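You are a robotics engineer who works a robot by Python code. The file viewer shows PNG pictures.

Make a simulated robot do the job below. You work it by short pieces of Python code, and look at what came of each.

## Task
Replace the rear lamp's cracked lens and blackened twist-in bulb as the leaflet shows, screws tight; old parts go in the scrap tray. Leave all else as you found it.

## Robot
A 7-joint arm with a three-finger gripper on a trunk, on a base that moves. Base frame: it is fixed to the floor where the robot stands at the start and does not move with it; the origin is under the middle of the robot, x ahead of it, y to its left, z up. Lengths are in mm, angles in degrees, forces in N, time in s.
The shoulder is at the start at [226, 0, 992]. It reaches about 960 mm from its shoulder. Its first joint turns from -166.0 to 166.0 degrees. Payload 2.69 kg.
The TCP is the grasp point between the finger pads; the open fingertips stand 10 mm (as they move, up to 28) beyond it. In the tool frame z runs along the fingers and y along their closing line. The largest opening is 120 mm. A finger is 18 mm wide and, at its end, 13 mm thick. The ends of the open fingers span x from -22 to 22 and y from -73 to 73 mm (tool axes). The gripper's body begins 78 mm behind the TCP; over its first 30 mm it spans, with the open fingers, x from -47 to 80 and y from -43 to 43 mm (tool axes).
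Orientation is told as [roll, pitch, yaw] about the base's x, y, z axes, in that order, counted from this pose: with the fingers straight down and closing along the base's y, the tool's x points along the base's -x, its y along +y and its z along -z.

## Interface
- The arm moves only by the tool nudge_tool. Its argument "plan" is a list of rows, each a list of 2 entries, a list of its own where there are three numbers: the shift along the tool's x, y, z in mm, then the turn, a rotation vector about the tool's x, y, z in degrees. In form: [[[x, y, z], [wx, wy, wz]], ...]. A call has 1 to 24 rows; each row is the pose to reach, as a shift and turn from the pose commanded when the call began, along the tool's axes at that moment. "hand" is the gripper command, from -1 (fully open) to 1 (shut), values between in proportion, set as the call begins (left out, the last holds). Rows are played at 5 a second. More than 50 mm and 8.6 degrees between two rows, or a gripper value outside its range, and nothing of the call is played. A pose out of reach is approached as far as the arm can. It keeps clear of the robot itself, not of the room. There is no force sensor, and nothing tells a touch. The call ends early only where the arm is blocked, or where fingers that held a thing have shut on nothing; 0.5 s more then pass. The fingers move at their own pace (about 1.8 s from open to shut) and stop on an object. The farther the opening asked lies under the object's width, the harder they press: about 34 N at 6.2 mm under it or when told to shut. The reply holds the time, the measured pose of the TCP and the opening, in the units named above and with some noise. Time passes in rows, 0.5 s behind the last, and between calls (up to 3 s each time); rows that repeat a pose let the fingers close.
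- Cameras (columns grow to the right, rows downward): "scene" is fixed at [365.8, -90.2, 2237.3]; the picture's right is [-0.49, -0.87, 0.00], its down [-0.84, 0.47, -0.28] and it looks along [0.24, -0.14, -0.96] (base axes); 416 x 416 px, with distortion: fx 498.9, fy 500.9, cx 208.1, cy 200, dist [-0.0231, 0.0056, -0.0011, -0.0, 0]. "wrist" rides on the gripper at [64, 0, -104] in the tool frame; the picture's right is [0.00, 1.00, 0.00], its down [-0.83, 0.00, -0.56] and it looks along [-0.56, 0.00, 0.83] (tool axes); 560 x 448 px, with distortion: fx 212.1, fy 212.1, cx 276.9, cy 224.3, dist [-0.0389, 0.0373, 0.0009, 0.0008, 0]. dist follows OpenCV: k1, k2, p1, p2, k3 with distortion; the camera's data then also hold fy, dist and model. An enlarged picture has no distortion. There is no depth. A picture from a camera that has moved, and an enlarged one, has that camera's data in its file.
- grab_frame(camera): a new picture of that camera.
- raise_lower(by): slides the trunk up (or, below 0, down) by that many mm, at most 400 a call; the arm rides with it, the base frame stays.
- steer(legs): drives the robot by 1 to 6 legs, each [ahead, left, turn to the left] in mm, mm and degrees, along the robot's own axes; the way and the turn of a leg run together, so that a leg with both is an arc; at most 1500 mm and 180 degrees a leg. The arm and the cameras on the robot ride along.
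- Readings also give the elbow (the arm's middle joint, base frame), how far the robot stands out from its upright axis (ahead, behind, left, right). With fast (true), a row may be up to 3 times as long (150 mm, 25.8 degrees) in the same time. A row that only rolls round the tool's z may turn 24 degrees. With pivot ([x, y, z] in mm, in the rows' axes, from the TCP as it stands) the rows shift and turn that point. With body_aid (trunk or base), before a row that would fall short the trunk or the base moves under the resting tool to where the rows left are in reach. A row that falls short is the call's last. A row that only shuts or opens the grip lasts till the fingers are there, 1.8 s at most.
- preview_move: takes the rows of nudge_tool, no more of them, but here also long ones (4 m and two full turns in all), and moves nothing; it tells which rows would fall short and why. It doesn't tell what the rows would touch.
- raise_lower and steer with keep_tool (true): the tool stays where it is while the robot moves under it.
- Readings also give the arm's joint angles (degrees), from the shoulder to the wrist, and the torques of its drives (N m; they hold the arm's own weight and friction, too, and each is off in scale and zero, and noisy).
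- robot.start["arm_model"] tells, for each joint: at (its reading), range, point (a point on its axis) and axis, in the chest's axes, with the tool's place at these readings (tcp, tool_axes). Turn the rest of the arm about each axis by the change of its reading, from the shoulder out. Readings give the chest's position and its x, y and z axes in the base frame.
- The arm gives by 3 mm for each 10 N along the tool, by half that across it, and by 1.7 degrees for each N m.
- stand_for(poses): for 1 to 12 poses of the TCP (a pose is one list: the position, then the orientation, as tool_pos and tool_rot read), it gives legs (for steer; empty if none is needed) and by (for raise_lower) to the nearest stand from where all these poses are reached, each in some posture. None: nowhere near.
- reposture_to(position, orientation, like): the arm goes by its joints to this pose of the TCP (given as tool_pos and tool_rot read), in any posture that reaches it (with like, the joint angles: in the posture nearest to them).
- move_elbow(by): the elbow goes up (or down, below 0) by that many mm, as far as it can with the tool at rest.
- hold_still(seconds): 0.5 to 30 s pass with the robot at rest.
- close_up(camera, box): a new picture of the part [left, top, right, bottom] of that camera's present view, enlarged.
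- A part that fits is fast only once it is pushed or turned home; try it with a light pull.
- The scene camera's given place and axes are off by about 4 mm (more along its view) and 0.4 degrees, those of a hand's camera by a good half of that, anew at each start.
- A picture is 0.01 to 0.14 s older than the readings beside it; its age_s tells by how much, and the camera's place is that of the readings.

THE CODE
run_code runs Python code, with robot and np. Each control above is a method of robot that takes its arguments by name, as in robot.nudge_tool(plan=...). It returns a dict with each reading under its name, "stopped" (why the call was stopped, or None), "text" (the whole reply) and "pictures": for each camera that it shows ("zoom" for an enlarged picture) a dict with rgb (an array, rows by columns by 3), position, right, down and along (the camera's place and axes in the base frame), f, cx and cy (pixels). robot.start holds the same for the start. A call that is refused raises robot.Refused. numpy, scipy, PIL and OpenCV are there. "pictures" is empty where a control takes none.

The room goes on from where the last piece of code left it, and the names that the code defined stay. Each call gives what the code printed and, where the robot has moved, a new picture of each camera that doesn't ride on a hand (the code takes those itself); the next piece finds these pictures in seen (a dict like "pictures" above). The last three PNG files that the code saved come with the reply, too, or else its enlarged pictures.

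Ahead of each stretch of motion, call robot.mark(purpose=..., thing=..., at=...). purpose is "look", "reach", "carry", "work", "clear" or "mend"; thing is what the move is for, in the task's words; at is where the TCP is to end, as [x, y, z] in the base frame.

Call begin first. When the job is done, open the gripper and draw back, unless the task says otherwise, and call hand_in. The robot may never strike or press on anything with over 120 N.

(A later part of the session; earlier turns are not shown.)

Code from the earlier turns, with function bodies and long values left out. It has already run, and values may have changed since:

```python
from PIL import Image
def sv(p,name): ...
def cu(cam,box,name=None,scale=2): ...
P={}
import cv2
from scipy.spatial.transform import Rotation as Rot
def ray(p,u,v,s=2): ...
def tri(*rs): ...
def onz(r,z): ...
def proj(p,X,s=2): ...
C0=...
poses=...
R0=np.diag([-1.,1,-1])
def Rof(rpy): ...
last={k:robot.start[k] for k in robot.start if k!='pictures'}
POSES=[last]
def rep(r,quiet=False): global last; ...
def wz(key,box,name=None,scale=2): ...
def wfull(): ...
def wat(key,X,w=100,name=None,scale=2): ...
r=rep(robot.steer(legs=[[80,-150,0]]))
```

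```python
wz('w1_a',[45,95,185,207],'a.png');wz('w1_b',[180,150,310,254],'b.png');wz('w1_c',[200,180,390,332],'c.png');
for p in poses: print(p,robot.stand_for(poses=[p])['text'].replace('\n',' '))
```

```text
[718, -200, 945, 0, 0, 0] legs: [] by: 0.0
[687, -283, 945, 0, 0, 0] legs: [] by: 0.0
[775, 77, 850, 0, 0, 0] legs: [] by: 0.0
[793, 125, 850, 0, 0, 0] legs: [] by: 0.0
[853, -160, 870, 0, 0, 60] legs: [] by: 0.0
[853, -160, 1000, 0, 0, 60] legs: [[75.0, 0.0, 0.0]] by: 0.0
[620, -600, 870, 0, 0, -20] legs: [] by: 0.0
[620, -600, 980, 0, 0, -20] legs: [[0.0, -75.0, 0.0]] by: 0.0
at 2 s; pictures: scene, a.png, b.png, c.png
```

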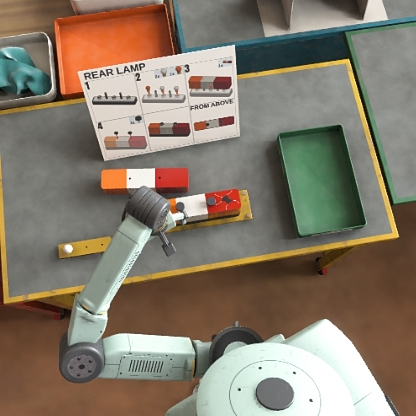

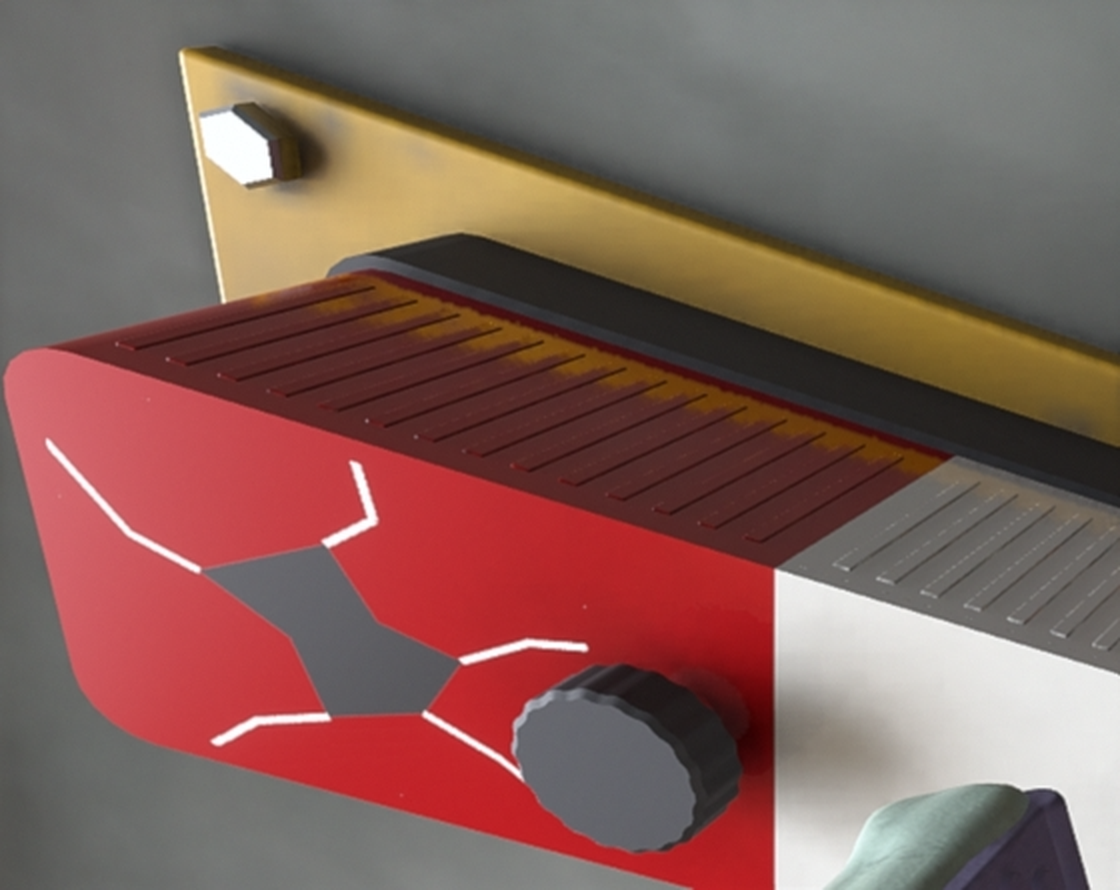

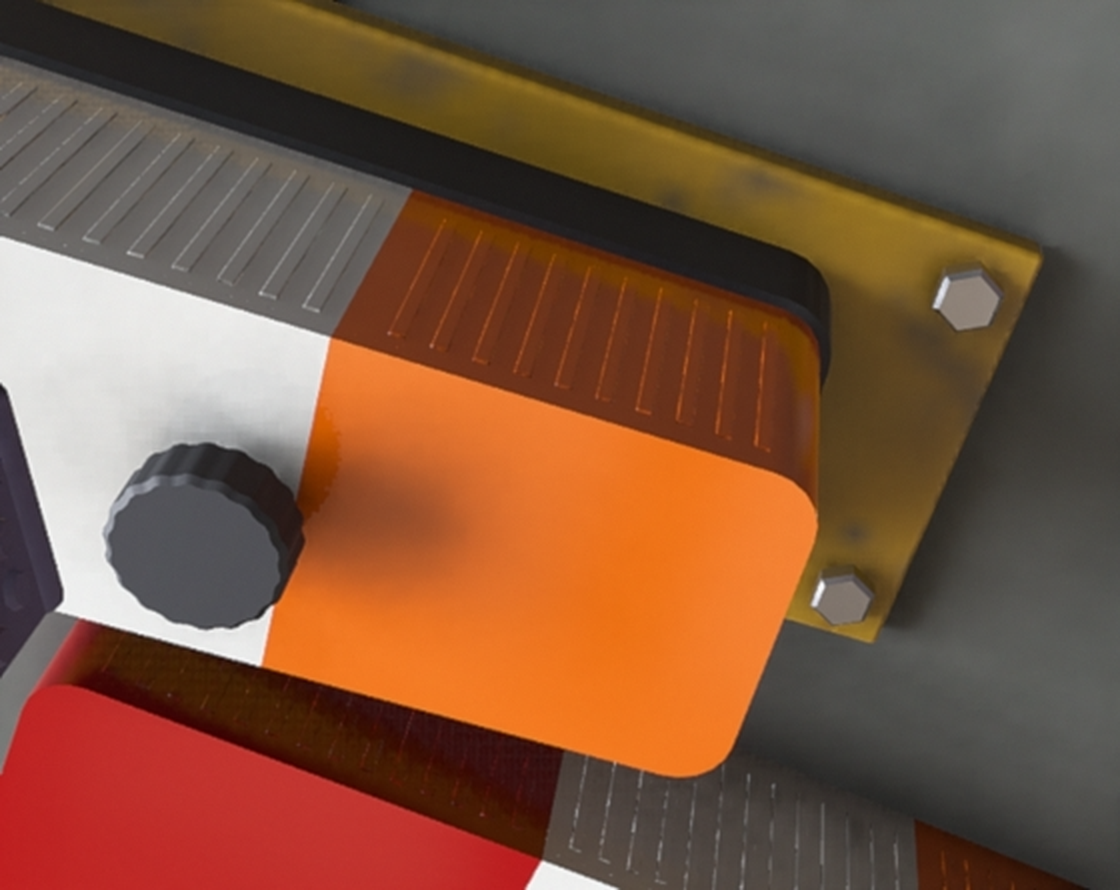

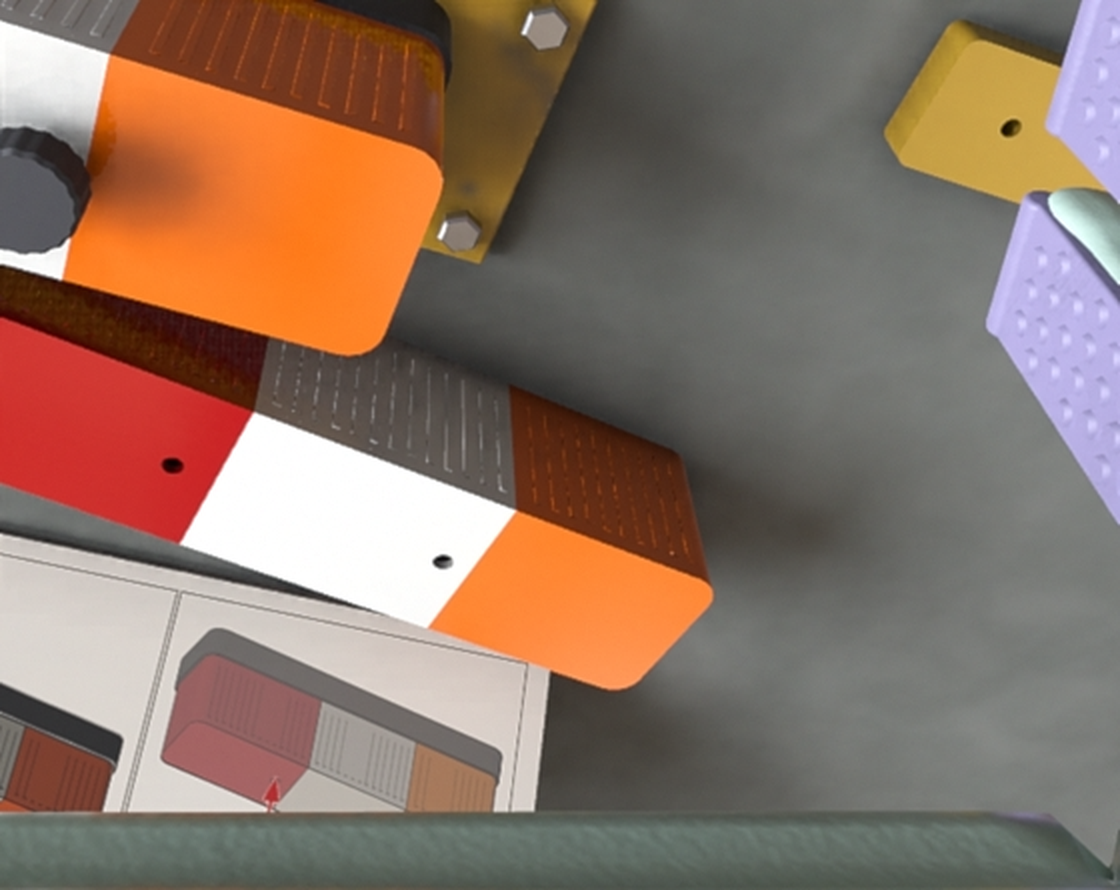

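```python
from scipy.optimize import least_squares
OBS={k:list(v) for k,v in C0.items()}
def add(pic,**kw):
    for k,(u,v) in kw.items():
        OBS[k]=[o for o in OBS.get(k,[]) if o[0]!=pic]+[(pic,u,v)]
add('w1_a',RWtopN=(775,569),RWbotN=(954,457),screw2=(604,775),boltRN=(236,149),crA=(201,571),crB=(325,545),crC=(460,660),crD=(424,712),crE=(330,717))
add('s_l2',boltRN=(692,537),boltRF=(640,275),crA=(510,357),crB=(447,408),crC=(371,370),crD=(388,323),crE=(438,294))
add('w_l',crC=(119,597),crD=(98,632))
add('w1_b',OWtopN=(330,338),OWtopF=(262,665),OWbotN=(413,190),screw1=(194,551),boltLN=(971,303),boltLF=(844,601),newRWtopN=(542,860),newOWbotN=(916,820))
add('s_l1',OWtopN=(520,515),OWtopF=(482,277),OWbotN=(529,572),screw1=(536,369))
add('w1_c',newH1=(442,561),newH2=(172,465),newOWtopN=(516,511),newOWtopF=(427,627),newOWbotN=(510,385),newRWtopN=(254,411),newRWtopF=(180,542),rackH2=(1011,127))
add('s_new',newRWtopN=(501,436),newRWtopF=(500,277))
add('w_new',newRWtopN=(358,588),newRWtopF=(312,728))
def corr(p,sc,wc,dp=None):
    q=dict(p);A=np.array([p['right'],p['down'],p['along']],float).T
    U,_,Vt=np.linalg.svd(A);A=U@Vt
    c=wc if 'pose' in p else sc
    pos=np.array(p['position'],float)+A@c[:3];A=A@Rot.from_rotvec(np.radians(c[3:])).as_matrix()
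    if dp is not None: pos=pos+dp[:3];A=Rot.from_rotvec(np.radians(dp[3:])).as_matrix()@A
    q['position']=pos;q['right'],q['down'],q['along']=A.T
    return q
SAMEZ=[['rackH1','rackH2'],['newH1','newH2','newOWtopN','newOWtopF','newRWtopN','newRWtopF'],['RWtopN','RWtopF','OWtopN','OWtopF'],['boltLN','boltLF','boltRN','boltRF'],['screw1','screw2'],['crA','crB','crC','crD','crE']]
VERT=[('RWtopN','RWbotN'),('OWtopN','OWbotN'),('newOWtopN','newOWbotN')]
SC=np.zeros(6);WC=np.zeros(6);X={};DP={}
def BA(show=True,st=0.35,sr=0.06):
    global SC,WC,X,DP
    names=[k for k in OBS if len({P[o[0]].get('pose',-1) for o in OBS[k]})>=2]
    pics=sorted({o[0] for k in names for o in OBS[k]});ps=sorted({P[a]['pose'] for a in pics if 'pose' in P[a]})
    x0=np.concatenate([SC,WC,np.zeros(6*len(ps))]+[tri(*[ray(corr(P[a],SC,WC),u,v) for a,u,v in OBS[k]])[0] for k in names])
    def un(x):
        return x[:6],x[6:12],{q:x[12+6*i:18+6*i] for i,q in enumerate(ps)},dict(zip(names,x[12+6*len(ps):].reshape(-1,3)))
    def f(x,det=False):
        sc,wc,dp,Xs=un(x);cs={a:corr(P[a],sc,wc,dp.get(P[a].get('pose'))) for a in pics};res=[];D=[]
        for k in names:
            for a,u,v in OBS[k]:
                e=proj(cs[a],Xs[k])-[u,v];res+=list(e/(1.5 if 'pose' in P[a] else 1.0));D.append((k,a,e))
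        if det: return D
        res+=list(sc/[4,4,8,.4,.4,.4])+list(wc/[2.3,2.3,3.5,.25,.25,.25])
        for q in dp: res+=list(dp[q]/[st,st,st,sr,sr,sr])
        for g in SAMEZ:
            z=np.array([Xs[k][2] for k in g if k in Xs])
            if len(z): res+=list((z-z.mean())/0.1)
        for a,b in VERT:
            if a in Xs and b in Xs: res+=list((Xs[a]-Xs[b])[:2]/0.15)
        return np.array(res)
    s=least_squares(f,x0,loss='soft_l1',f_scale=2.5)
    SC,WC,DP,X=un(s.x);sd=np.sqrt(np.diag(np.linalg.inv(s.jac.T@s.jac)));_,wsd,_,xsd=un(sd)
    print('cost',round(s.cost,1),'n',len(s.fun),'SC',SC,'\nWC',WC,'+-',wsd)
    if show:
        for q in DP: print('pose',q,DP[q])
        for k in names:
            if show is True or k in show: print(k,X[k],xsd[k])
    print('big:',[(k,a,e.round(1).tolist()) for k,a,e in f(s.x,True) if np.linalg.norm(e)>3.5])
def C(a): 
    p=P[a];return corr(p,SC,WC,DP.get(p.get('pose')))
BA()
for k in ['w_all','w1_all']:
    p=P[k];t=POSES[p['pose']];R=Rof(t['tool_rot']);print(R.T@(p['position']-t['tool_pos']),(R.T@p['along']).round(4).tolist(),(R.T@p['right']).round(4).tolist())
```

```text
cost 29.5 n 194 SC [ 5.09 -2.02 -5.03  0.03  0.25 -0.57] 
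WC [ 1.64 -0.12  1.47 -0.02  0.07  0.21] +- [2.28 2.15 3.3  0.13 0.12 0.15]
pose 0 [ 0.11 -0.04 -0.38  0.04  0.04 -0.01]
pose 1 [-0.1   0.08  0.36 -0.03 -0.04  0.  ]
rackH1 [765.22  71.09 829.14] [2.94 2.51 3.45]
rackH2 [750.35  28.4  829.14] [2.89 2.48 3.45]
bulb [781.47 118.31 845.24] [2.99 2.55 3.46]
newH1 [ 875.12 -128.95  872.59] [3.02 2.59 3.39]
newH2 [ 835.54 -205.73  872.6 ] [2.95 2.61 3.39]
boltLN [ 722.15 -100.93  827.32] [2.81 2.46 3.43]
boltLF [ 786.56 -123.37  827.29] [2.92 2.52 3.43]
screw2 [ 690.68 -295.12  920.37] [2.77 2.55 3.31]
RWtopN [ 667.76 -272.73  902.89] [2.75 2.52 3.32]
RWtopF [ 722.47 -291.96  902.91] [2.82 2.58 3.33]
RWbotN [ 667.73 -272.8   844.88] [2.77 2.53 3.43]
plateLN [716.81 -87.49 816.79] [2.84 2.47 3.55]
newOWtopN [ 853.54 -107.24  872.61] [2.98 2.56 3.39]
newOWbotN [ 853.54 -107.22  815.04] [2.99 2.57 3.52]
newOWtopF [ 905.24 -133.83  872.59] [3.09 2.63 3.39]
boltRN [ 623.45 -383.83  827.32] [2.87 2.76 3.43]
crA [ 667.96 -352.58  903.07] [2.8  2.64 3.33]
crB [ 664.27 -333.46  903.08] [2.78 2.6  3.33]
crC [ 681.   -322.44  903.11] [2.79 2.59 3.33]
crD [ 688.99 -331.48  903.07] [2.8  2.61 3.33]
crE [ 689.65 -345.41  903.08] [2.82 2.64 3.33]
OWtopN [ 694.89 -194.91  902.91] [2.74 2.44 3.33]
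OWtopF [ 749.84 -214.15  902.89] [2.82 2.49 3.33]
OWbotN [ 694.95 -194.79  845.15] [2.75 2.46 3.55]
screw1 [ 718.97 -213.32  920.35] [2.76 2.45 3.31]
newRWtopN [ 815.48 -180.66  872.59] [2.9  2.56 3.39]
newRWtopF [ 867.32 -207.23  872.58] [3.02 2.64 3.39]
big: []
[  62.98   -0.19 -104.39] [-0.5586, 0.0009, 0.8294] [0.0031, 1.0, 0.001]
[  62.48   -1.3  -103.89] [-0.5567, 0.0021, 0.8307] [0.003, 1.0, -0.0006]
at 2 s; pictures: none, as the robot has not moved
```

```python
CMD={'p':np.array([653.2,-127.2,1028.9]),'R':Rof([0,0.05,0.03]),'yaw':0.0}
def path(wps,v=40,w=8,blend=25,start=None):
    pts=[np.array(list(CMD['p'])+[CMD['yaw']]) if start is None else np.array(start,float)]+[np.array(a,float) for a in wps]
    dense=[pts[0]]
    for i in range(1,len(pts)-1):
        a,b,c=pts[i-1:i+2];l1=np.linalg.norm((b-a)[:3]);l2=np.linalg.norm((c-b)[:3])
        if min(l1,l2)<1e-6 or blend==0: dense.append(b);continue
        p0=b+(a-b)*min(0.45,blend/l1);p2=b+(c-b)*min(0.45,blend/l2)
        dense+=[(1-t)**2*p0+2*t*(1-t)*b+t*t*p2 for t in np.linspace(0,1,9)]
    dense.append(pts[-1]);dense=np.array(dense);d=np.diff(dense,axis=0)
    s=np.r_[0,np.cumsum(np.maximum(np.linalg.norm(d[:,:3],axis=1)/v,abs(d[:,3])/w)+1e-9)];L=s[-1]
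    n=1
    while True:
        prof=np.array([min(1,(i+1)/2.2,(n-i)/2.2) for i in range(n)])
        if prof.sum()>=L: break
        n+=1
    ss=np.cumsum(prof)/prof.sum()*L
    return np.array([np.interp(ss,s,dense[:,j]) for j in range(4)]).T
TILT=np.eye(3)
def rows(pp):
    out=[]
    for a in pp:
        R=TILT@Rof([0,0,a[3]])
        out.append([(CMD['R'].T@(a[:3]-CMD['p'])).round(3).tolist(),Rot.from_matrix(CMD['R'].T@R).as_rotvec(degrees=True).round(4).tolist()])
    return out
def play(pp,hand=None,quiet=False):
    pp=np.array(pp,float)
    for i in range(0,len(pp),24):
        ch=pp[i:i+24];kw={} if hand is None or i else {'hand':hand}
        r=robot.nudge_tool(plan=rows(ch),**kw)
        CMD['p']=ch[-1,:3].copy();CMD['yaw']=ch[-1,3];CMD['R']=TILT@Rof([0,0,ch[-1,3]])
        rep(r,quiet or (i+24<len(pp) and not r['stopped']));last['cmd']=ch[-1].copy()
        if r['stopped']: print(r['text']);raise RuntimeError('stopped')
    if not quiet: print('   cmd',pp[-1],'err',np.array(r['tool_pos'])-CMD['p'],'dyaw',round((r['tool_rot'][2]-CMD['yaw']+180)%360-180,2))
    return r
def mv(wps,hand=None,quiet=False,**k): return play(path(wps,**k),hand,quiet)
def pv(wps,**k):
    pp=path(wps,**k)
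    if len(pp)>24: pp=pp[np.linspace(0,len(pp)-1,24).round().astype(int)]
    print(robot.preview_move(plan=rows(pp))['text'])
def H(o): return float(np.clip(1-o/60,-1,1))
pv([[719,-213.3,975,-60]])
robot.mark(purpose='reach',thing="the rear lamp's first screw",at=[719,-213,936])
r=mv([[719,-213.3,975,-60]],hand=H(46));print(r['pictures'].keys())
wz('w2_all',[0,0,560,448],'a.png');
wz('w2_a',[190,100,370,244],'b.png');
```

```text
every row is in reach
t 4.2 pos [720.0, -214.8, 975.4] rot [-0.1, 0.2, -60.0] open 45.6 stop None 
   q [-48.5, 103.5, 65.7, 109.6, 68.0, 107.4, 172.5] tau [-0.74, 15.64, -9.36, -1.71, 0.03, -0.09, 0.09]
   cmd [ 719.  -213.3  975.   -60. ] err [ 1.  -1.5  0.4] dyaw 0.0
dict_keys([])
at 4 s; pictures: scene, a.png, b.png
```

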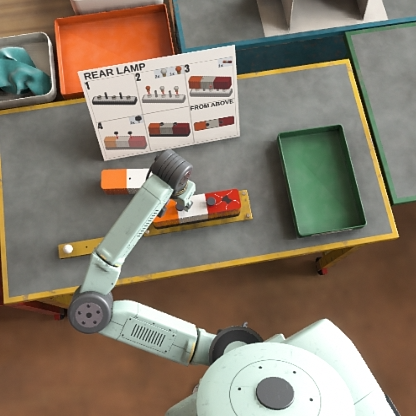

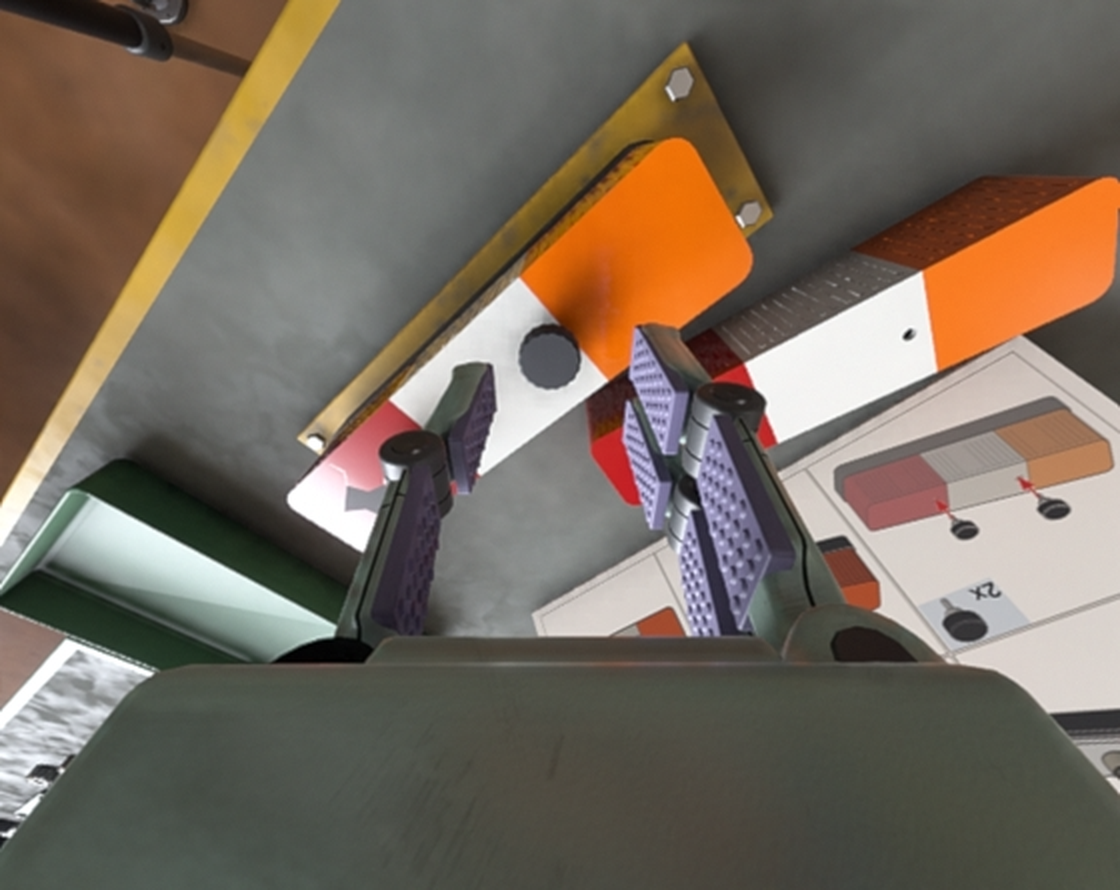

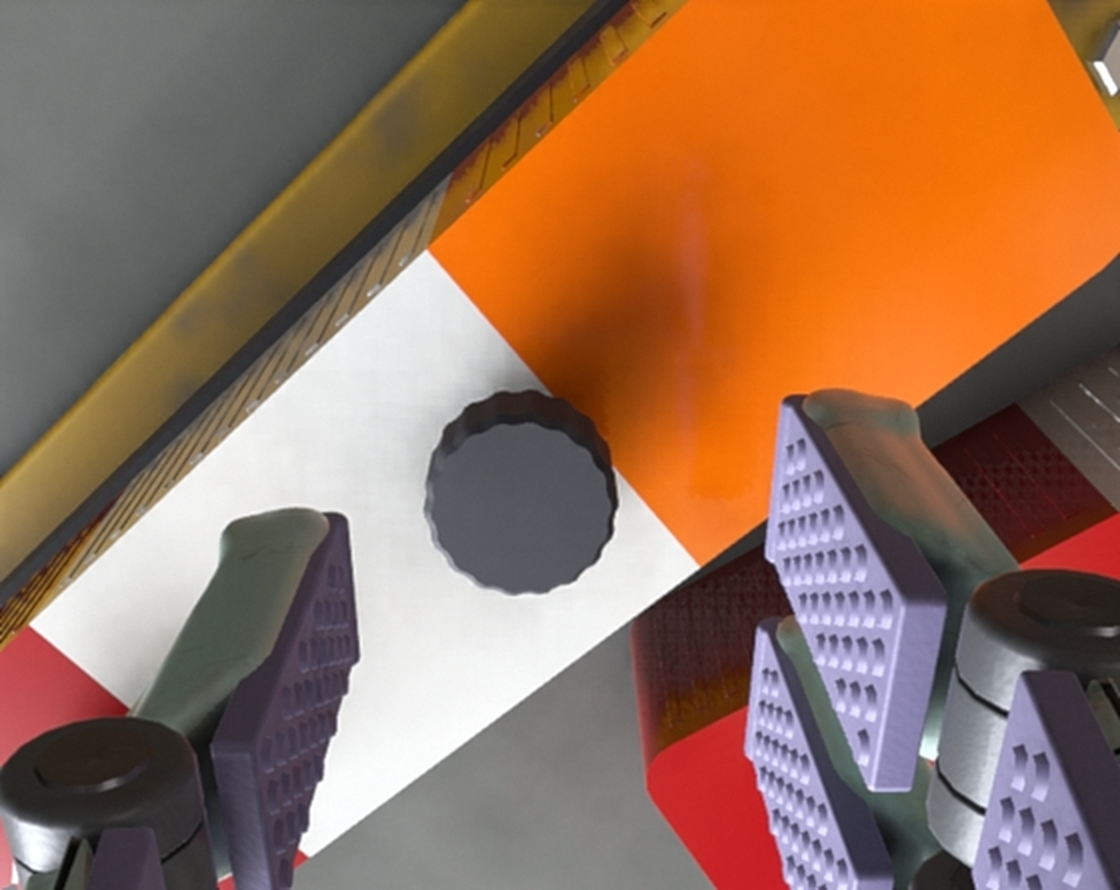

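```python
wz('w2_b',[290,15,420,119],'a.png');
wz('w2_c',[355,105,505,225],'b.png');
wz('w2_d',[135,180,235,260],'c.png');
```

```text
at 4 s; pictures: a.png, b.png, c.png
```

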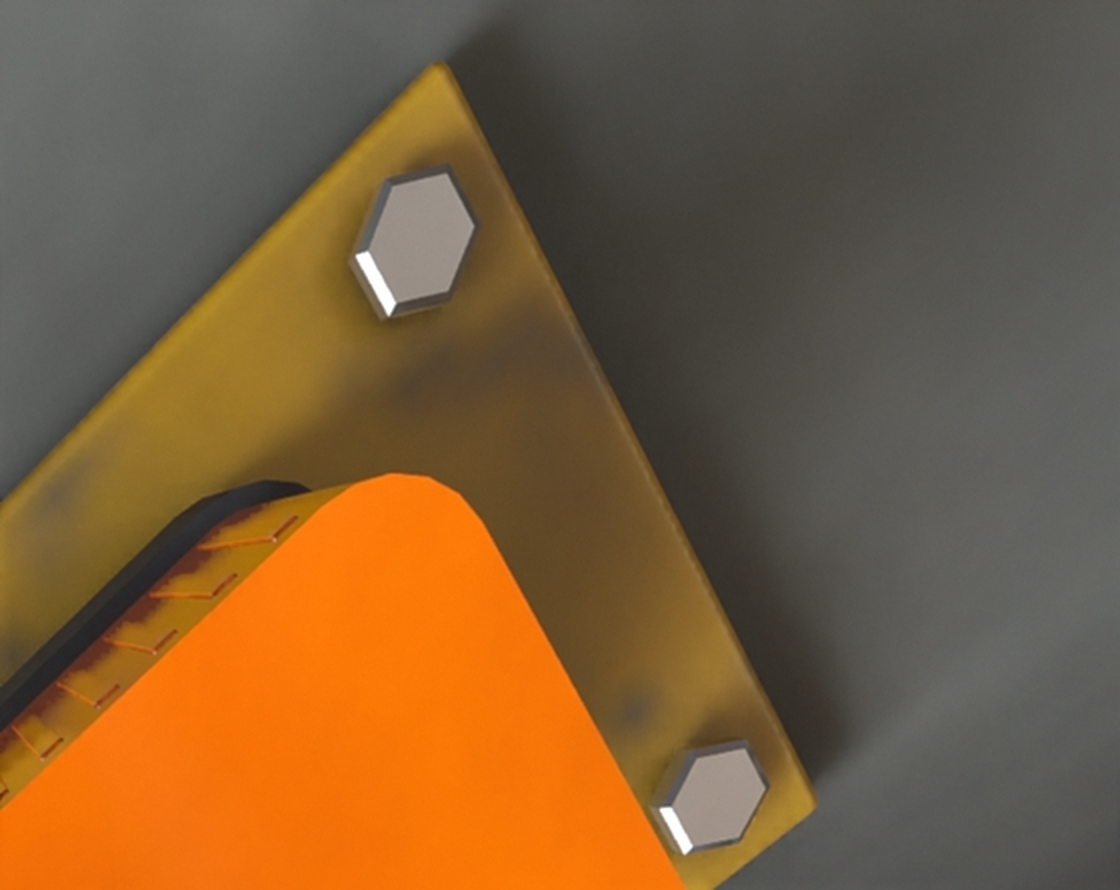

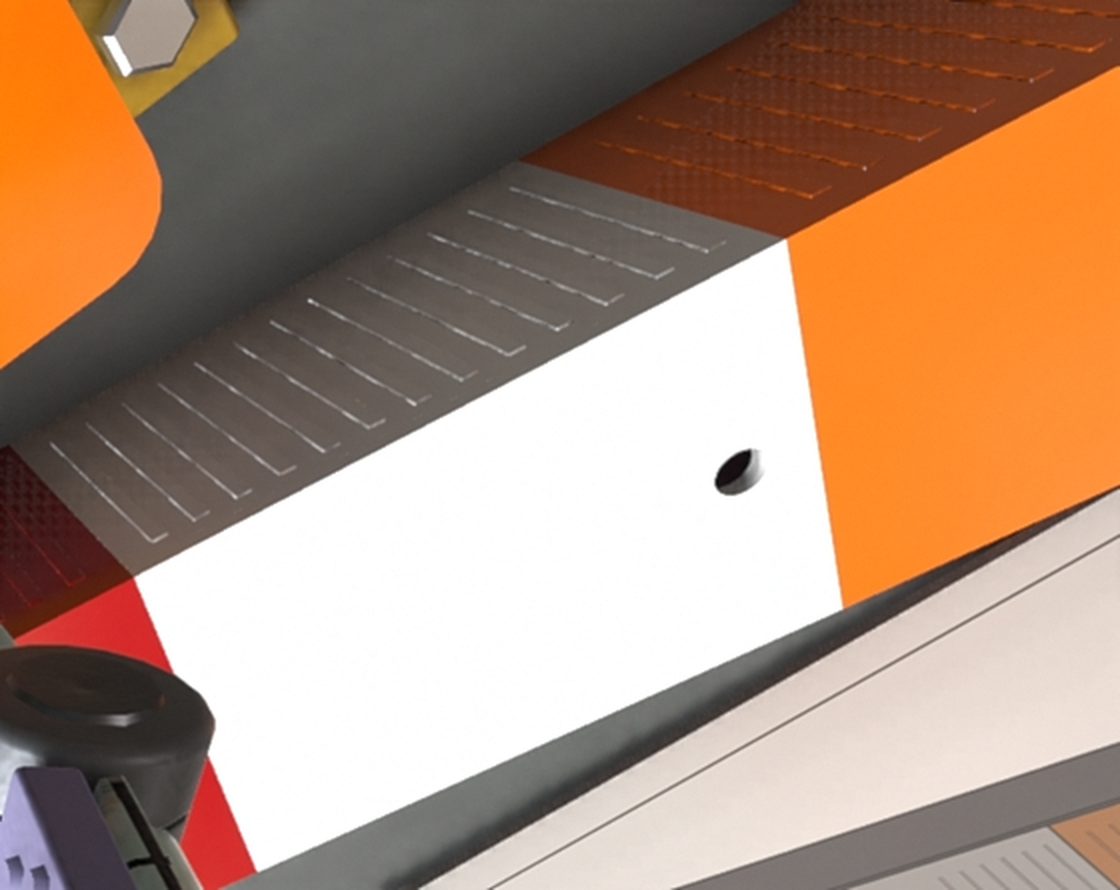

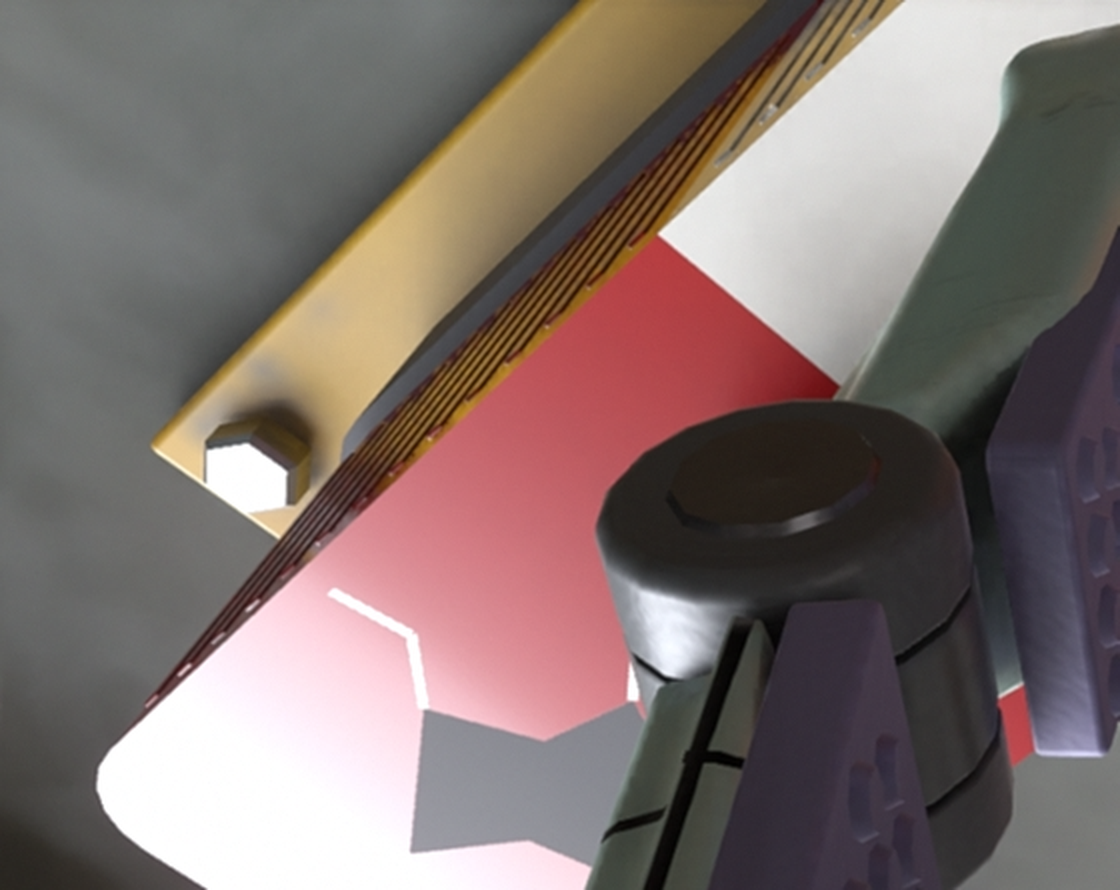

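```python
add('w2_a',OWtopN=(428,249),OWtopF=(699,568),RWtopN=(29,624),RWtopF=(309,857),screw1=(521,507),OWbotN=(450,177))
add('w2_b',boltLN=(421,239),boltLF=(720,797))
add('w2_c',newOWtopN=(787,239),newOWtopF=(843,608),newOWbotN=(521,161),newRWtopN=(134,577),newRWtopF=(259,872),newH1=(739,471))
add('w2_d',RWtopN=(659,235),boltRN=(246,478),crA=(425,709),crE=(412,852))
OBS.pop('plateLN')
BA()
for k in ['w_all','w1_all','w2_all']:
    p=P[k];t=POSES[p['pose']];R=Rof(t['tool_rot']);print(p['position'],R.T@(p['position']-t['tool_pos']),(R.T@p['along']).round(4).tolist(),(R.T@p['right']).round(4).tolist())
```

```text
cost 696.5 n 232 SC [ 8.61  0.63 -7.54  0.12  0.25 -0.45] 
WC [-0.6  -1.85 -1.29 -0.13  0.    0.23] +- [0.78 1.67 2.5  0.08 0.11 0.14]
pose 0 [ 0.14 -0.11 -0.3   0.05  0.01 -0.  ]
pose 1 [-0.1   0.06  0.63 -0.02 -0.07 -0.02]
pose 2 [-0.01  0.09 -0.25  0.03  0.04  0.02]
rackH1 [763.47  68.49 830.72] [1.38 1.22 3.26]
rackH2 [748.51  25.79 830.72] [1.25 1.1  3.26]
bulb [779.85 115.76 846.73] [1.54 1.37 3.31]
newH1 [ 872.54 -131.56  875.  ] [1.31 1.1  3.15]
newH2 [ 832.98 -208.48  875.  ] [1.17 1.01 3.15]
boltLN [ 719.91 -103.69  829.49] [0.92 0.83 3.19]
boltLF [ 784.45 -126.12  829.48] [1.08 0.92 3.19]
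screw2 [ 687.97 -297.73  922.26] [0.78 0.77 3.11]
RWtopN [ 665.08 -275.3   905.06] [0.7  0.67 3.11]
RWtopF [ 719.81 -294.57  905.06] [0.86 0.8  3.11]
RWbotN [ 665.11 -275.32  846.91] [0.72 0.68 3.2 ]
newOWtopN [ 851.13 -109.95  875.02] [1.26 1.07 3.15]
newOWbotN [ 851.14 -109.94  817.64] [1.27 1.07 3.24]
newOWtopF [ 902.9  -136.63  874.99] [1.41 1.17 3.15]
boltRN [ 620.72 -386.34  829.54] [0.8  0.89 3.19]
crA [ 665.32 -354.75  904.81] [0.79 0.84 3.12]
crB [ 661.51 -335.98  904.93] [0.76 0.77 3.12]
crC [ 678.28 -325.05  904.97] [0.78 0.77 3.12]
crD [ 686.27 -334.11  904.94] [0.81 0.8  3.11]
crE [ 683.02 -346.03  904.98] [0.92 0.86 3.12]
OWtopN [ 692.33 -197.46  905.05] [0.76 0.67 3.11]
OWtopF [ 747.27 -216.85  905.04] [0.91 0.78 3.11]
OWbotN [ 692.32 -197.45  848.06] [0.77 0.68 3.27]
screw1 [ 716.56 -215.81  922.21] [0.82 0.72 3.11]
newRWtopN [ 812.95 -183.35  874.99] [1.1  0.94 3.15]
newRWtopF [ 865.02 -210.01  874.99] [1.26 1.07 3.15]
big: [('boltRN', 'w2_d', [2.1, -3.7]), ('crA', 'w1_a', [3.5, 0.9]), ('crA', 'w2_d', [-7.8, 135.8]), ('crE', 'w1_a', [0.2, -25.1]), ('crE', 's_l2', [0.8, 17.4]), ('crE', 'w2_d', [203.9, 3.9]), ('OWbotN', 'w2_a', [2.8, -5.1])]
[ 509.7   22.3 1133.6] [  62.98   -0.19 -104.39] [-0.5586, 0.0009, 0.8294] [0.0031, 1.0, 0.001]
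[ 591.1 -128.1 1132.7] [  62.48   -1.3  -103.89] [-0.5567, 0.0021, 0.8307] [0.003, 1.0, -0.0006]
[ 688.5 -159.8 1080.1] [  63.75    0.04 -104.48] [-0.5578, 0.0012, 0.8301] [0.0042, 1.0, 0.0015]
at 4 s; pictures: none, as the robot has not moved
```

```python
OBS['crE']=[o for o in OBS['crE'] if o[0]!='w2_d'];OBS['OWbotN']=[o for o in OBS['OWbotN'] if o[0]!='w2_a']
add('w2_d',crB=(425,709),crA=(412,852),boltRN=(247,476))
BA(show=['screw1','screw2','OWtopN','OWtopF','rackH1','rackH2'])
def toolcam(a):
    p=dict(P[a]);p['position']=MNT['p'];p['right'],p['down'],p['along']=MNT['A'].T
    return corr(p,SC,WC)
def upd_mnt():
    global MNT
    d={P[k]['pose']:P[k] for k in P if 'pose' in P[k]};ms=[];As=[]
    for i,p in d.items():
        t=POSES[i];R=Rof(t['tool_rot']);ms.append(R.T@(p['position']-t['tool_pos']));As.append(R.T@np.array([p['right'],p['down'],p['along']]).T)
    U,_,Vt=np.linalg.svd(np.mean(As,0));MNT={'p':np.clip(np.mean(ms,0),[63.5,-.5,-104.5],[64.5,.5,-103.5]),'A':U@Vt};return np.mean(ms,0),np.std(ms,0)
print(upd_mnt())
tc=toolcam('w2_a');print(tc['position'])
tips=[(9,345,516),(-9,358,660),(22,783,400),(4,767,558),(-4,757,622),(-22,745,750)]
for x,u,v in tips:
    o,d=ray(tc,u,v);print(x,o+d*(x-o[0])/d[0], onz((o,d),26))
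print('pad base',[ (lambda o,d:o+d*(x-o[0])/d[0])(*ray(tc,u,v)) for x,u,v in [(22,905,603),(4,870,790),(9,252,745)]])
tc=toolcam('w1_all')
for x,u,v in [(9,361,388),(-9,375,437),(22,776,347),(4,759,402),(-4,751,426),(-22,739,469)]:
    o,d=ray(tc,u,v);print(x,o+d*(x-o[0])/d[0], o+d*(np.sign(u-560)*60-o[1])/d[1])
```

```text
cost 36.1 n 230 SC [ 6.54 -0.69 -5.86  0.07  0.34 -0.51] 
WC [-0.78 -1.53 -0.8  -0.04 -0.01  0.2 ] +- [0.77 1.64 2.46 0.08 0.11 0.14]
pose 0 [ 0.16 -0.14 -0.21  0.02  0.02 -0.  ]
pose 1 [-0.12  0.11  0.83 -0.03 -0.06 -0.01]
pose 2 [-0.02  0.07 -0.46  0.04  0.01  0.01]
rackH1 [763.15  67.97 830.58] [1.37 1.21 3.23]
rackH2 [748.27  25.34 830.58] [1.25 1.09 3.22]
screw2 [ 688.11 -297.72  922.47] [0.78 0.76 3.07]
OWtopN [ 692.39 -197.57  905.19] [0.76 0.67 3.07]
OWtopF [ 747.16 -216.92  905.18] [0.9  0.78 3.07]
screw1 [ 716.51 -215.87  922.43] [0.82 0.71 3.07]
big: []
(array([  63.07,   -0.48, -104.25]), array([0.52, 0.58, 0.26]))
[  65.21   -1.27 -104.06]
9 [  9.   -22.68  29.28] [ 10.38 -22.15  26.  ]
-9 [ -9.   -22.68  29.31] [ -7.16 -22.14  26.  ]
22 [22.   23.87 28.81] [22.91 23.34 26.  ]
4 [ 4.   24.03 29.28] [ 5.51 23.41 26.  ]
-4 [-4.   23.66 29.28] [-2.3  23.04 26.  ]
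-22 [-22.    23.94  29.92] [-19.45  23.2   26.  ]
pad base [array([ 22.  ,  25.64, -17.79]), array([  4.  ,  25.96, -16.09]), array([  9.  , -24.33, -16.96])]
9 [  9.   -60.01  11.57] [  9.01 -60.    11.55]
-9 [ -9.   -60.4   12.38] [ -8.5 -60.   11.6]
22 [22.   60.99 11.1 ] [22.69 60.    9.27]
4 [ 4.   61.36 12.04] [ 5.33 60.    9.51]
-4 [-4.   60.54 10.97] [-3.39 60.    9.96]
-22 [-22.    61.54  12.27] [-19.86  60.     9.42]
at 4 s; pictures: none, as the robot has not moved
```

```python
upd_mnt()
def toolpose(i):
    t=POSES[i];R=Rof(t['tool_rot']);pos=np.array(t['tool_pos'],float)
    c=[p for p in P.values() if p.get('pose')==i]
    if c:
        p=c[0];A=np.array([p['right'],p['down'],p['along']]).T@MNT['A'].T
        U,_,Vt=np.linalg.svd(R+A);R=U@Vt;pos=(pos+p['position']-R@MNT['p'])/2
    return pos,R
TP={}
def tpose(i,dp=None):
    if i not in TP: TP[i]=toolpose(i)
    pos,R=TP[i]
    if dp is not None: pos=pos+dp[:3];R=Rot.from_rotvec(np.radians(dp[3:])).as_matrix()@R
    return pos,R
def corr(p,sc,wc,dp=None,tool=False):
    q=dict(p)
    if 'pose' in p:
        pos=MNT['p']+wc[:3];A=MNT['A']@Rot.from_rotvec(np.radians(wc[3:])).as_matrix()
        if not tool:
            t,R=tpose(p['pose'],dp);pos=t+R@pos;A=R@A
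    else:
        A=np.array([p['right'],p['down'],p['along']],float).T;U,_,Vt=np.linalg.svd(A);A=U@Vt
        pos=p['position']+A@sc[:3];A=A@Rot.from_rotvec(np.radians(sc[3:])).as_matrix()
    q['position']=pos;q['right'],q['down'],q['along']=A.T
    return q
def toolcam(a): return corr(P[a],SC,WC,tool=True)
FT=[('w2_a',[9,-22.8,27.6],345,516),('w2_a',[-9,-22.8,27.6],358,660),('w2_a',[22,22.8,27.6],783,400),('w2_a',[4,22.8,27.6],767,558),('w2_a',[-4,22.8,27.6],757,622),('w2_a',[-22,22.8,27.6],745,750),
('w1_all',[9,-60,10],361,388),('w1_all',[-9,-60,10],375,437),('w1_all',[22,60,10],776,347),('w1_all',[4,60,10],759,402),('w1_all',[-4,60,10],751,426),('w1_all',[-22,60,10],739,469)]
def BA(show=True,st=0.35,sr=0.05):
    global SC,WC,X,DP
    names=[k for k in OBS if len({P[o[0]].get('pose',-1) for o in OBS[k]})>=2]
    pics=sorted({o[0] for k in names for o in OBS[k]});ps=sorted({P[a]['pose'] for a in pics if 'pose' in P[a]})
    x0=np.concatenate([SC,WC]+[DP.get(q,np.zeros(6)) for q in ps]+[tri(*[ray(C(a),u,v) for a,u,v in OBS[k]])[0] for k in names])
    def un(x):
        return x[:6],x[6:12],{q:x[12+6*i:18+6*i] for i,q in enumerate(ps)},dict(zip(names,x[12+6*len(ps):].reshape(-1,3)))
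    def f(x,det=False):
        sc,wc,dp,Xs=un(x);cs={a:corr(P[a],sc,wc,dp.get(P[a].get('pose'))) for a in pics};res=[];D=[]
        for k in names:
            for a,u,v in OBS[k]:
                e=proj(cs[a],Xs[k])-[u,v];res+=list(e/(1.5 if 'pose' in P[a] else 1.0));D.append((k,a,e))
        if det: return D
        res+=list(sc/[4,4,8,.4,.4,.4])+list(wc/[2.5,2.3,3.2,.25,.25,.25])
        tcs={a:corr(P[a],sc,wc,tool=True) for a in {o[0] for o in FT}}
        for a,Xt,u,v in FT:
            o,d=ray(tcs[a],u,v);res+=list(np.cross(np.array(Xt)-o,d)/0.8)
        for q in dp: res+=list(dp[q]/[st,st,st,sr,sr,sr])
        for g in SAMEZ:
            z=np.array([Xs[k][2] for k in g if k in Xs])
            if len(z): res+=list((z-z.mean())/0.1)
        for a,b in VERT:
            if a in Xs and b in Xs: res+=list((Xs[a]-Xs[b])[:2]/0.15)
        return np.array(res)
    s=least_squares(f,x0,loss='soft_l1',f_scale=2.5,max_nfev=15,x_scale='jac')
    SC,WC,DP,X=un(s.x);sd=np.sqrt(np.diag(np.linalg.inv(s.jac.T@s.jac)));_,wsd,_,xsd=un(sd)
    print('cost',round(s.cost,1),'n',len(s.fun),'SC',SC,'\nWC',WC,'+-',wsd)
    for k in names:
        if show is True or (show and k in show): print(k,X[k],xsd[k])
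    print('big:',[(k,a,e.round(1).tolist()) for k,a,e in f(s.x,True) if np.linalg.norm(e)>3.5])
    i=ps[-1];t,R=tpose(i,DP[i]);print('pose',i,'of',len(POSES)-1,t,Rot.from_matrix(R@R0).as_euler('xyz',degrees=True),'minus cmd',t-POSES[i].get('cmd',np.zeros(4))[:3])
BA()
```

```text
cost 36.4 n 266 SC [ 6.01 -0.34 -5.77  0.09  0.39 -0.44] 
WC [ 1.41 -1.33 -0.68 -0.06 -0.06  0.25] +- [0.37 0.32 0.61 0.07 0.08 0.1 ]
rackH1 [763.02  66.95 831.6 ] [0.92 0.56 1.18]
rackH2 [748.1   24.37 831.61] [0.82 0.5  1.17]
bulb [779.45 114.14 847.43] [1.06 0.65 1.29]
newH1 [ 871.81 -132.75  875.81] [0.83 0.58 0.96]
newH2 [ 832.4  -209.45  875.82] [0.74 0.62 0.96]
boltLN [ 719.5  -104.8   830.48] [0.56 0.38 1.03]
boltLF [ 783.88 -127.25  830.47] [0.67 0.46 1.03]
screw2 [ 687.56 -298.24  923.57] [0.51 0.61 0.91]
RWtopN [ 664.68 -275.82  906.3 ] [0.44 0.51 0.89]
RWtopF [ 719.23 -295.08  906.3 ] [0.53 0.6  0.9 ]
RWbotN [ 664.67 -275.89  848.47] [0.46 0.52 1.03]
newOWtopN [ 850.47 -111.17  875.83] [0.79 0.54 0.96]
newOWbotN [ 850.47 -111.15  818.54] [0.8  0.55 1.11]
newOWtopF [ 902.08 -137.85  875.81] [0.9  0.64 0.96]
boltRN [ 620.25 -386.88  830.52] [0.58 0.75 1.03]
crA [ 664.71 -355.42  906.49] [0.53 0.67 0.9 ]
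crB [ 661.07 -336.35  906.51] [0.5  0.63 0.9 ]
crC [ 677.81 -325.4   906.53] [0.52 0.61 0.91]
crD [ 685.76 -334.45  906.5 ] [0.53 0.64 0.91]
crE [ 686.4  -348.37  906.51] [0.55 0.67 0.91]
OWtopN [ 691.96 -198.19  906.3 ] [0.45 0.4  0.9 ]
OWtopF [ 746.65 -217.6   906.29] [0.55 0.48 0.9 ]
OWbotN [ 692.01 -198.11  848.74] [0.47 0.41 1.24]
screw1 [ 716.03 -216.48  923.53] [0.5  0.45 0.92]
newRWtopN [ 812.36 -184.37  875.81] [0.67 0.53 0.96]
newRWtopF [ 864.23 -211.03  875.8 ] [0.79 0.65 0.96]
big: []
pose 2 of 2 [ 720.2  -214.26  975.14] [ -0.11   0.22 -59.96] minus cmd [ 1.2  -0.96  0.14]
at 4 s; pictures: none, as the robot has not moved
```

```python
CMD['p']=CMD['p']+[0.9,-0.8,0.1]
def circ(c,r,n=48):
    a=np.linspace(0,2*np.pi,n,endpoint=False);return np.array(c,float)+np.c_[r*np.cos(a),r*np.sin(a),0*a]
def ov(key,name,world=(),tool=(),s=2):
    im=np.array(Image.fromarray(P[key]['rgb']).resize((P[key]['rgb'].shape[1]*s,P[key]['rgb'].shape[0]*s),Image.LANCZOS))
    for sets,cam,col in ((world,C(key),(0,255,0)),(tool,toolcam(key) if len(tool) else None,(0,200,255))):
        for S in sets:
            for x in np.atleast_2d(S):
                u,v=proj(cam,x,s)
                if abs(u)<5000 and abs(v)<5000: cv2.circle(im,(int(round(u)),int(round(v))),2,col,-1)
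    Image.fromarray(im).save(name)
S1=np.array([716.0,-216.5]);S2=np.array([687.5,-298.2]);ZG=937.5
mv([[*S1,958,-57],[*S1,ZG,-57]],v=16,blend=8)
wz('w3_a',[220,140,340,236])
ov('w3_a','a.png',world=[circ([*S1,923.5],12)],tool=[circ([0,0,ZG-923.5],12),[[0,0,ZG-923.5]]])
wz('w3_b',[150,70,390,262],'b.png');
```

```text
t 5.5 pos [715.4, -215.0, 936.9] rot [0.1, -0.1, -57.2] open 45.6 stop None 
   q [-49.6, 100.9, 68.9, 114.1, 71.1, 104.1, 168.2] tau [-0.53, 14.85, -9.24, -1.78, -0.04, 0.09, 0.14]
   cmd [ 716.  -216.5  937.5  -57. ] err [-0.6  1.5 -0.6] dyaw -0.2
at 5 s; pictures: scene, a.png, b.png
```

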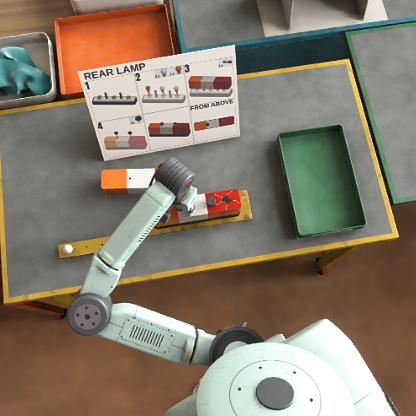

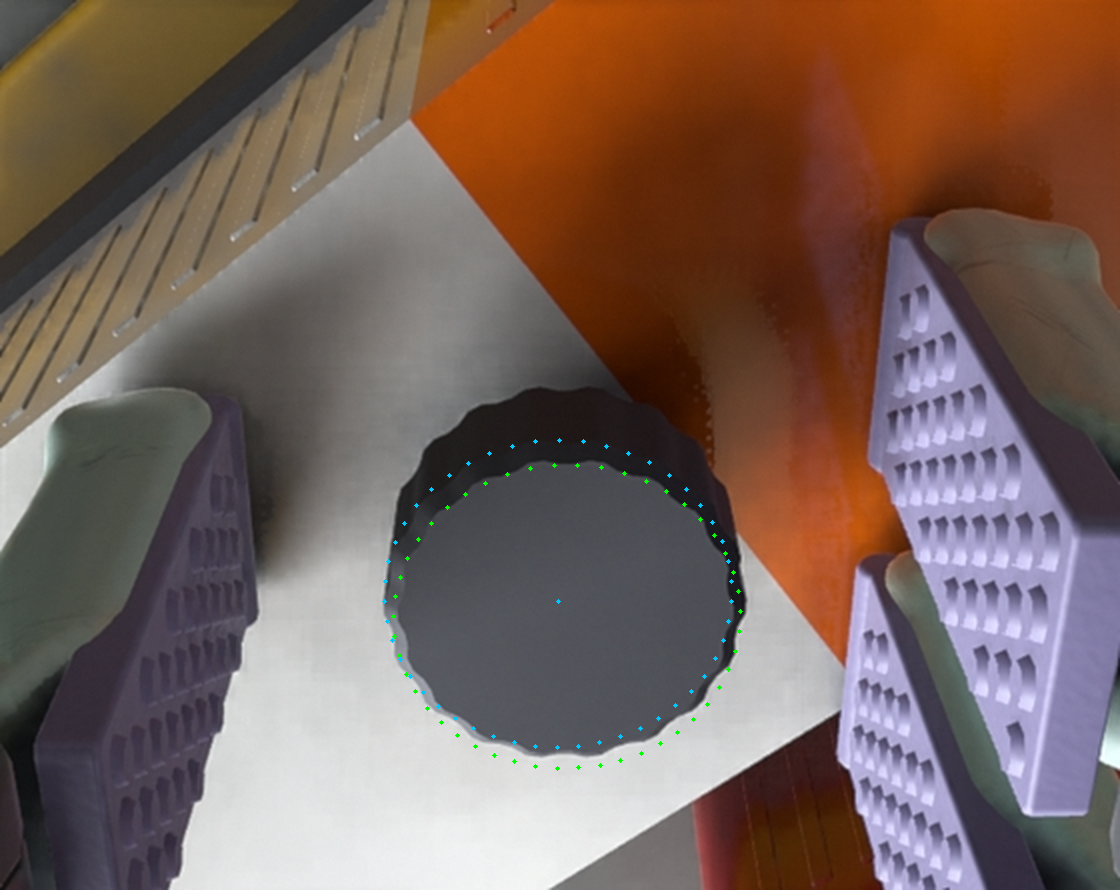

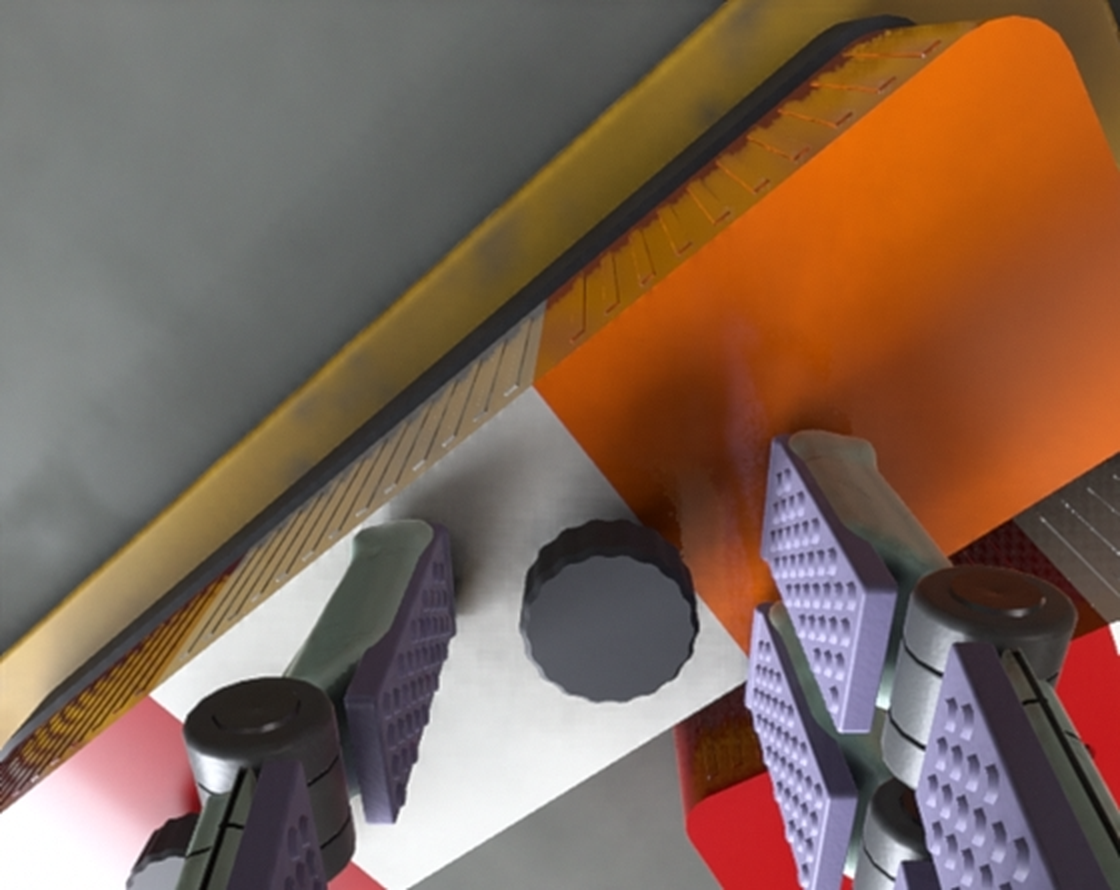

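```python
add('w3_a',OWtopN=(410,120),screw1=(566,613));add('w3_b',RWtopN=(149,695),OWtopN=(533,384))
def twist(dyaw,dz=0,hand=None,pre=0,w=23.5,xy=None,quiet=False):
    a=np.array(list(CMD['p'])+[CMD['yaw']])
    if xy is not None: a[:2]=xy
    pp=path([a+[0,0,dz,dyaw]],w=w,start=a)
    return play(np.vstack([np.tile(a,(pre,1)),pp]),hand,quiet)
print(robot.preview_move(plan=[[[0,0,-0.2],[0,0,-23]],[[0,0,-0.4],[0,0,-46]]])['text'])
robot.mark(purpose='work',thing="the rear lamp's first screw",at=[716,-216.5,938])
play([[716.3,-216.9,ZG+0.5,-57]],hand=H(15))
wz('w4_a',[220,140,340,236],'a.png');
try: r=twist(170,0.8)
except robot.Refused as e:
    print('refused',e); r=twist(170,0)
wz('w5_a',[220,140,340,236],'b.png');
wz('w5_b',[120,40,440,296],'c.png');
```

```text
every row is in reach
t 6.4 pos [715.8, -214.9, 937.3] rot [0.1, -0.1, -57.2] open 24.2 stop None 
   q [-49.6, 100.9, 68.9, 114.0, 71.1, 104.1, 168.2] tau [-0.05, 14.71, -9.55, -1.88, -0.08, -0.07, 0.12]
   cmd [ 716.3 -216.9  938.   -57. ] err [-0.5  2.  -0.7] dyaw -0.2
t 8.6 pos [717.6, -214.7, 938.0] rot [0.1, -0.1, 113.1] open 24.2 stop None 
   q [-53.1, 112.7, 75.9, 113.5, 63.5, 93.1, 3.0] tau [0.64, 14.05, -10.57, -2.85, -0.65, -0.75, 0.16]
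   cmd [ 716.3 -216.9  938.8  113. ] err [ 1.3  2.2 -0.8] dyaw 0.1
at 9 s; pictures: scene, a.png, b.png, c.png
```

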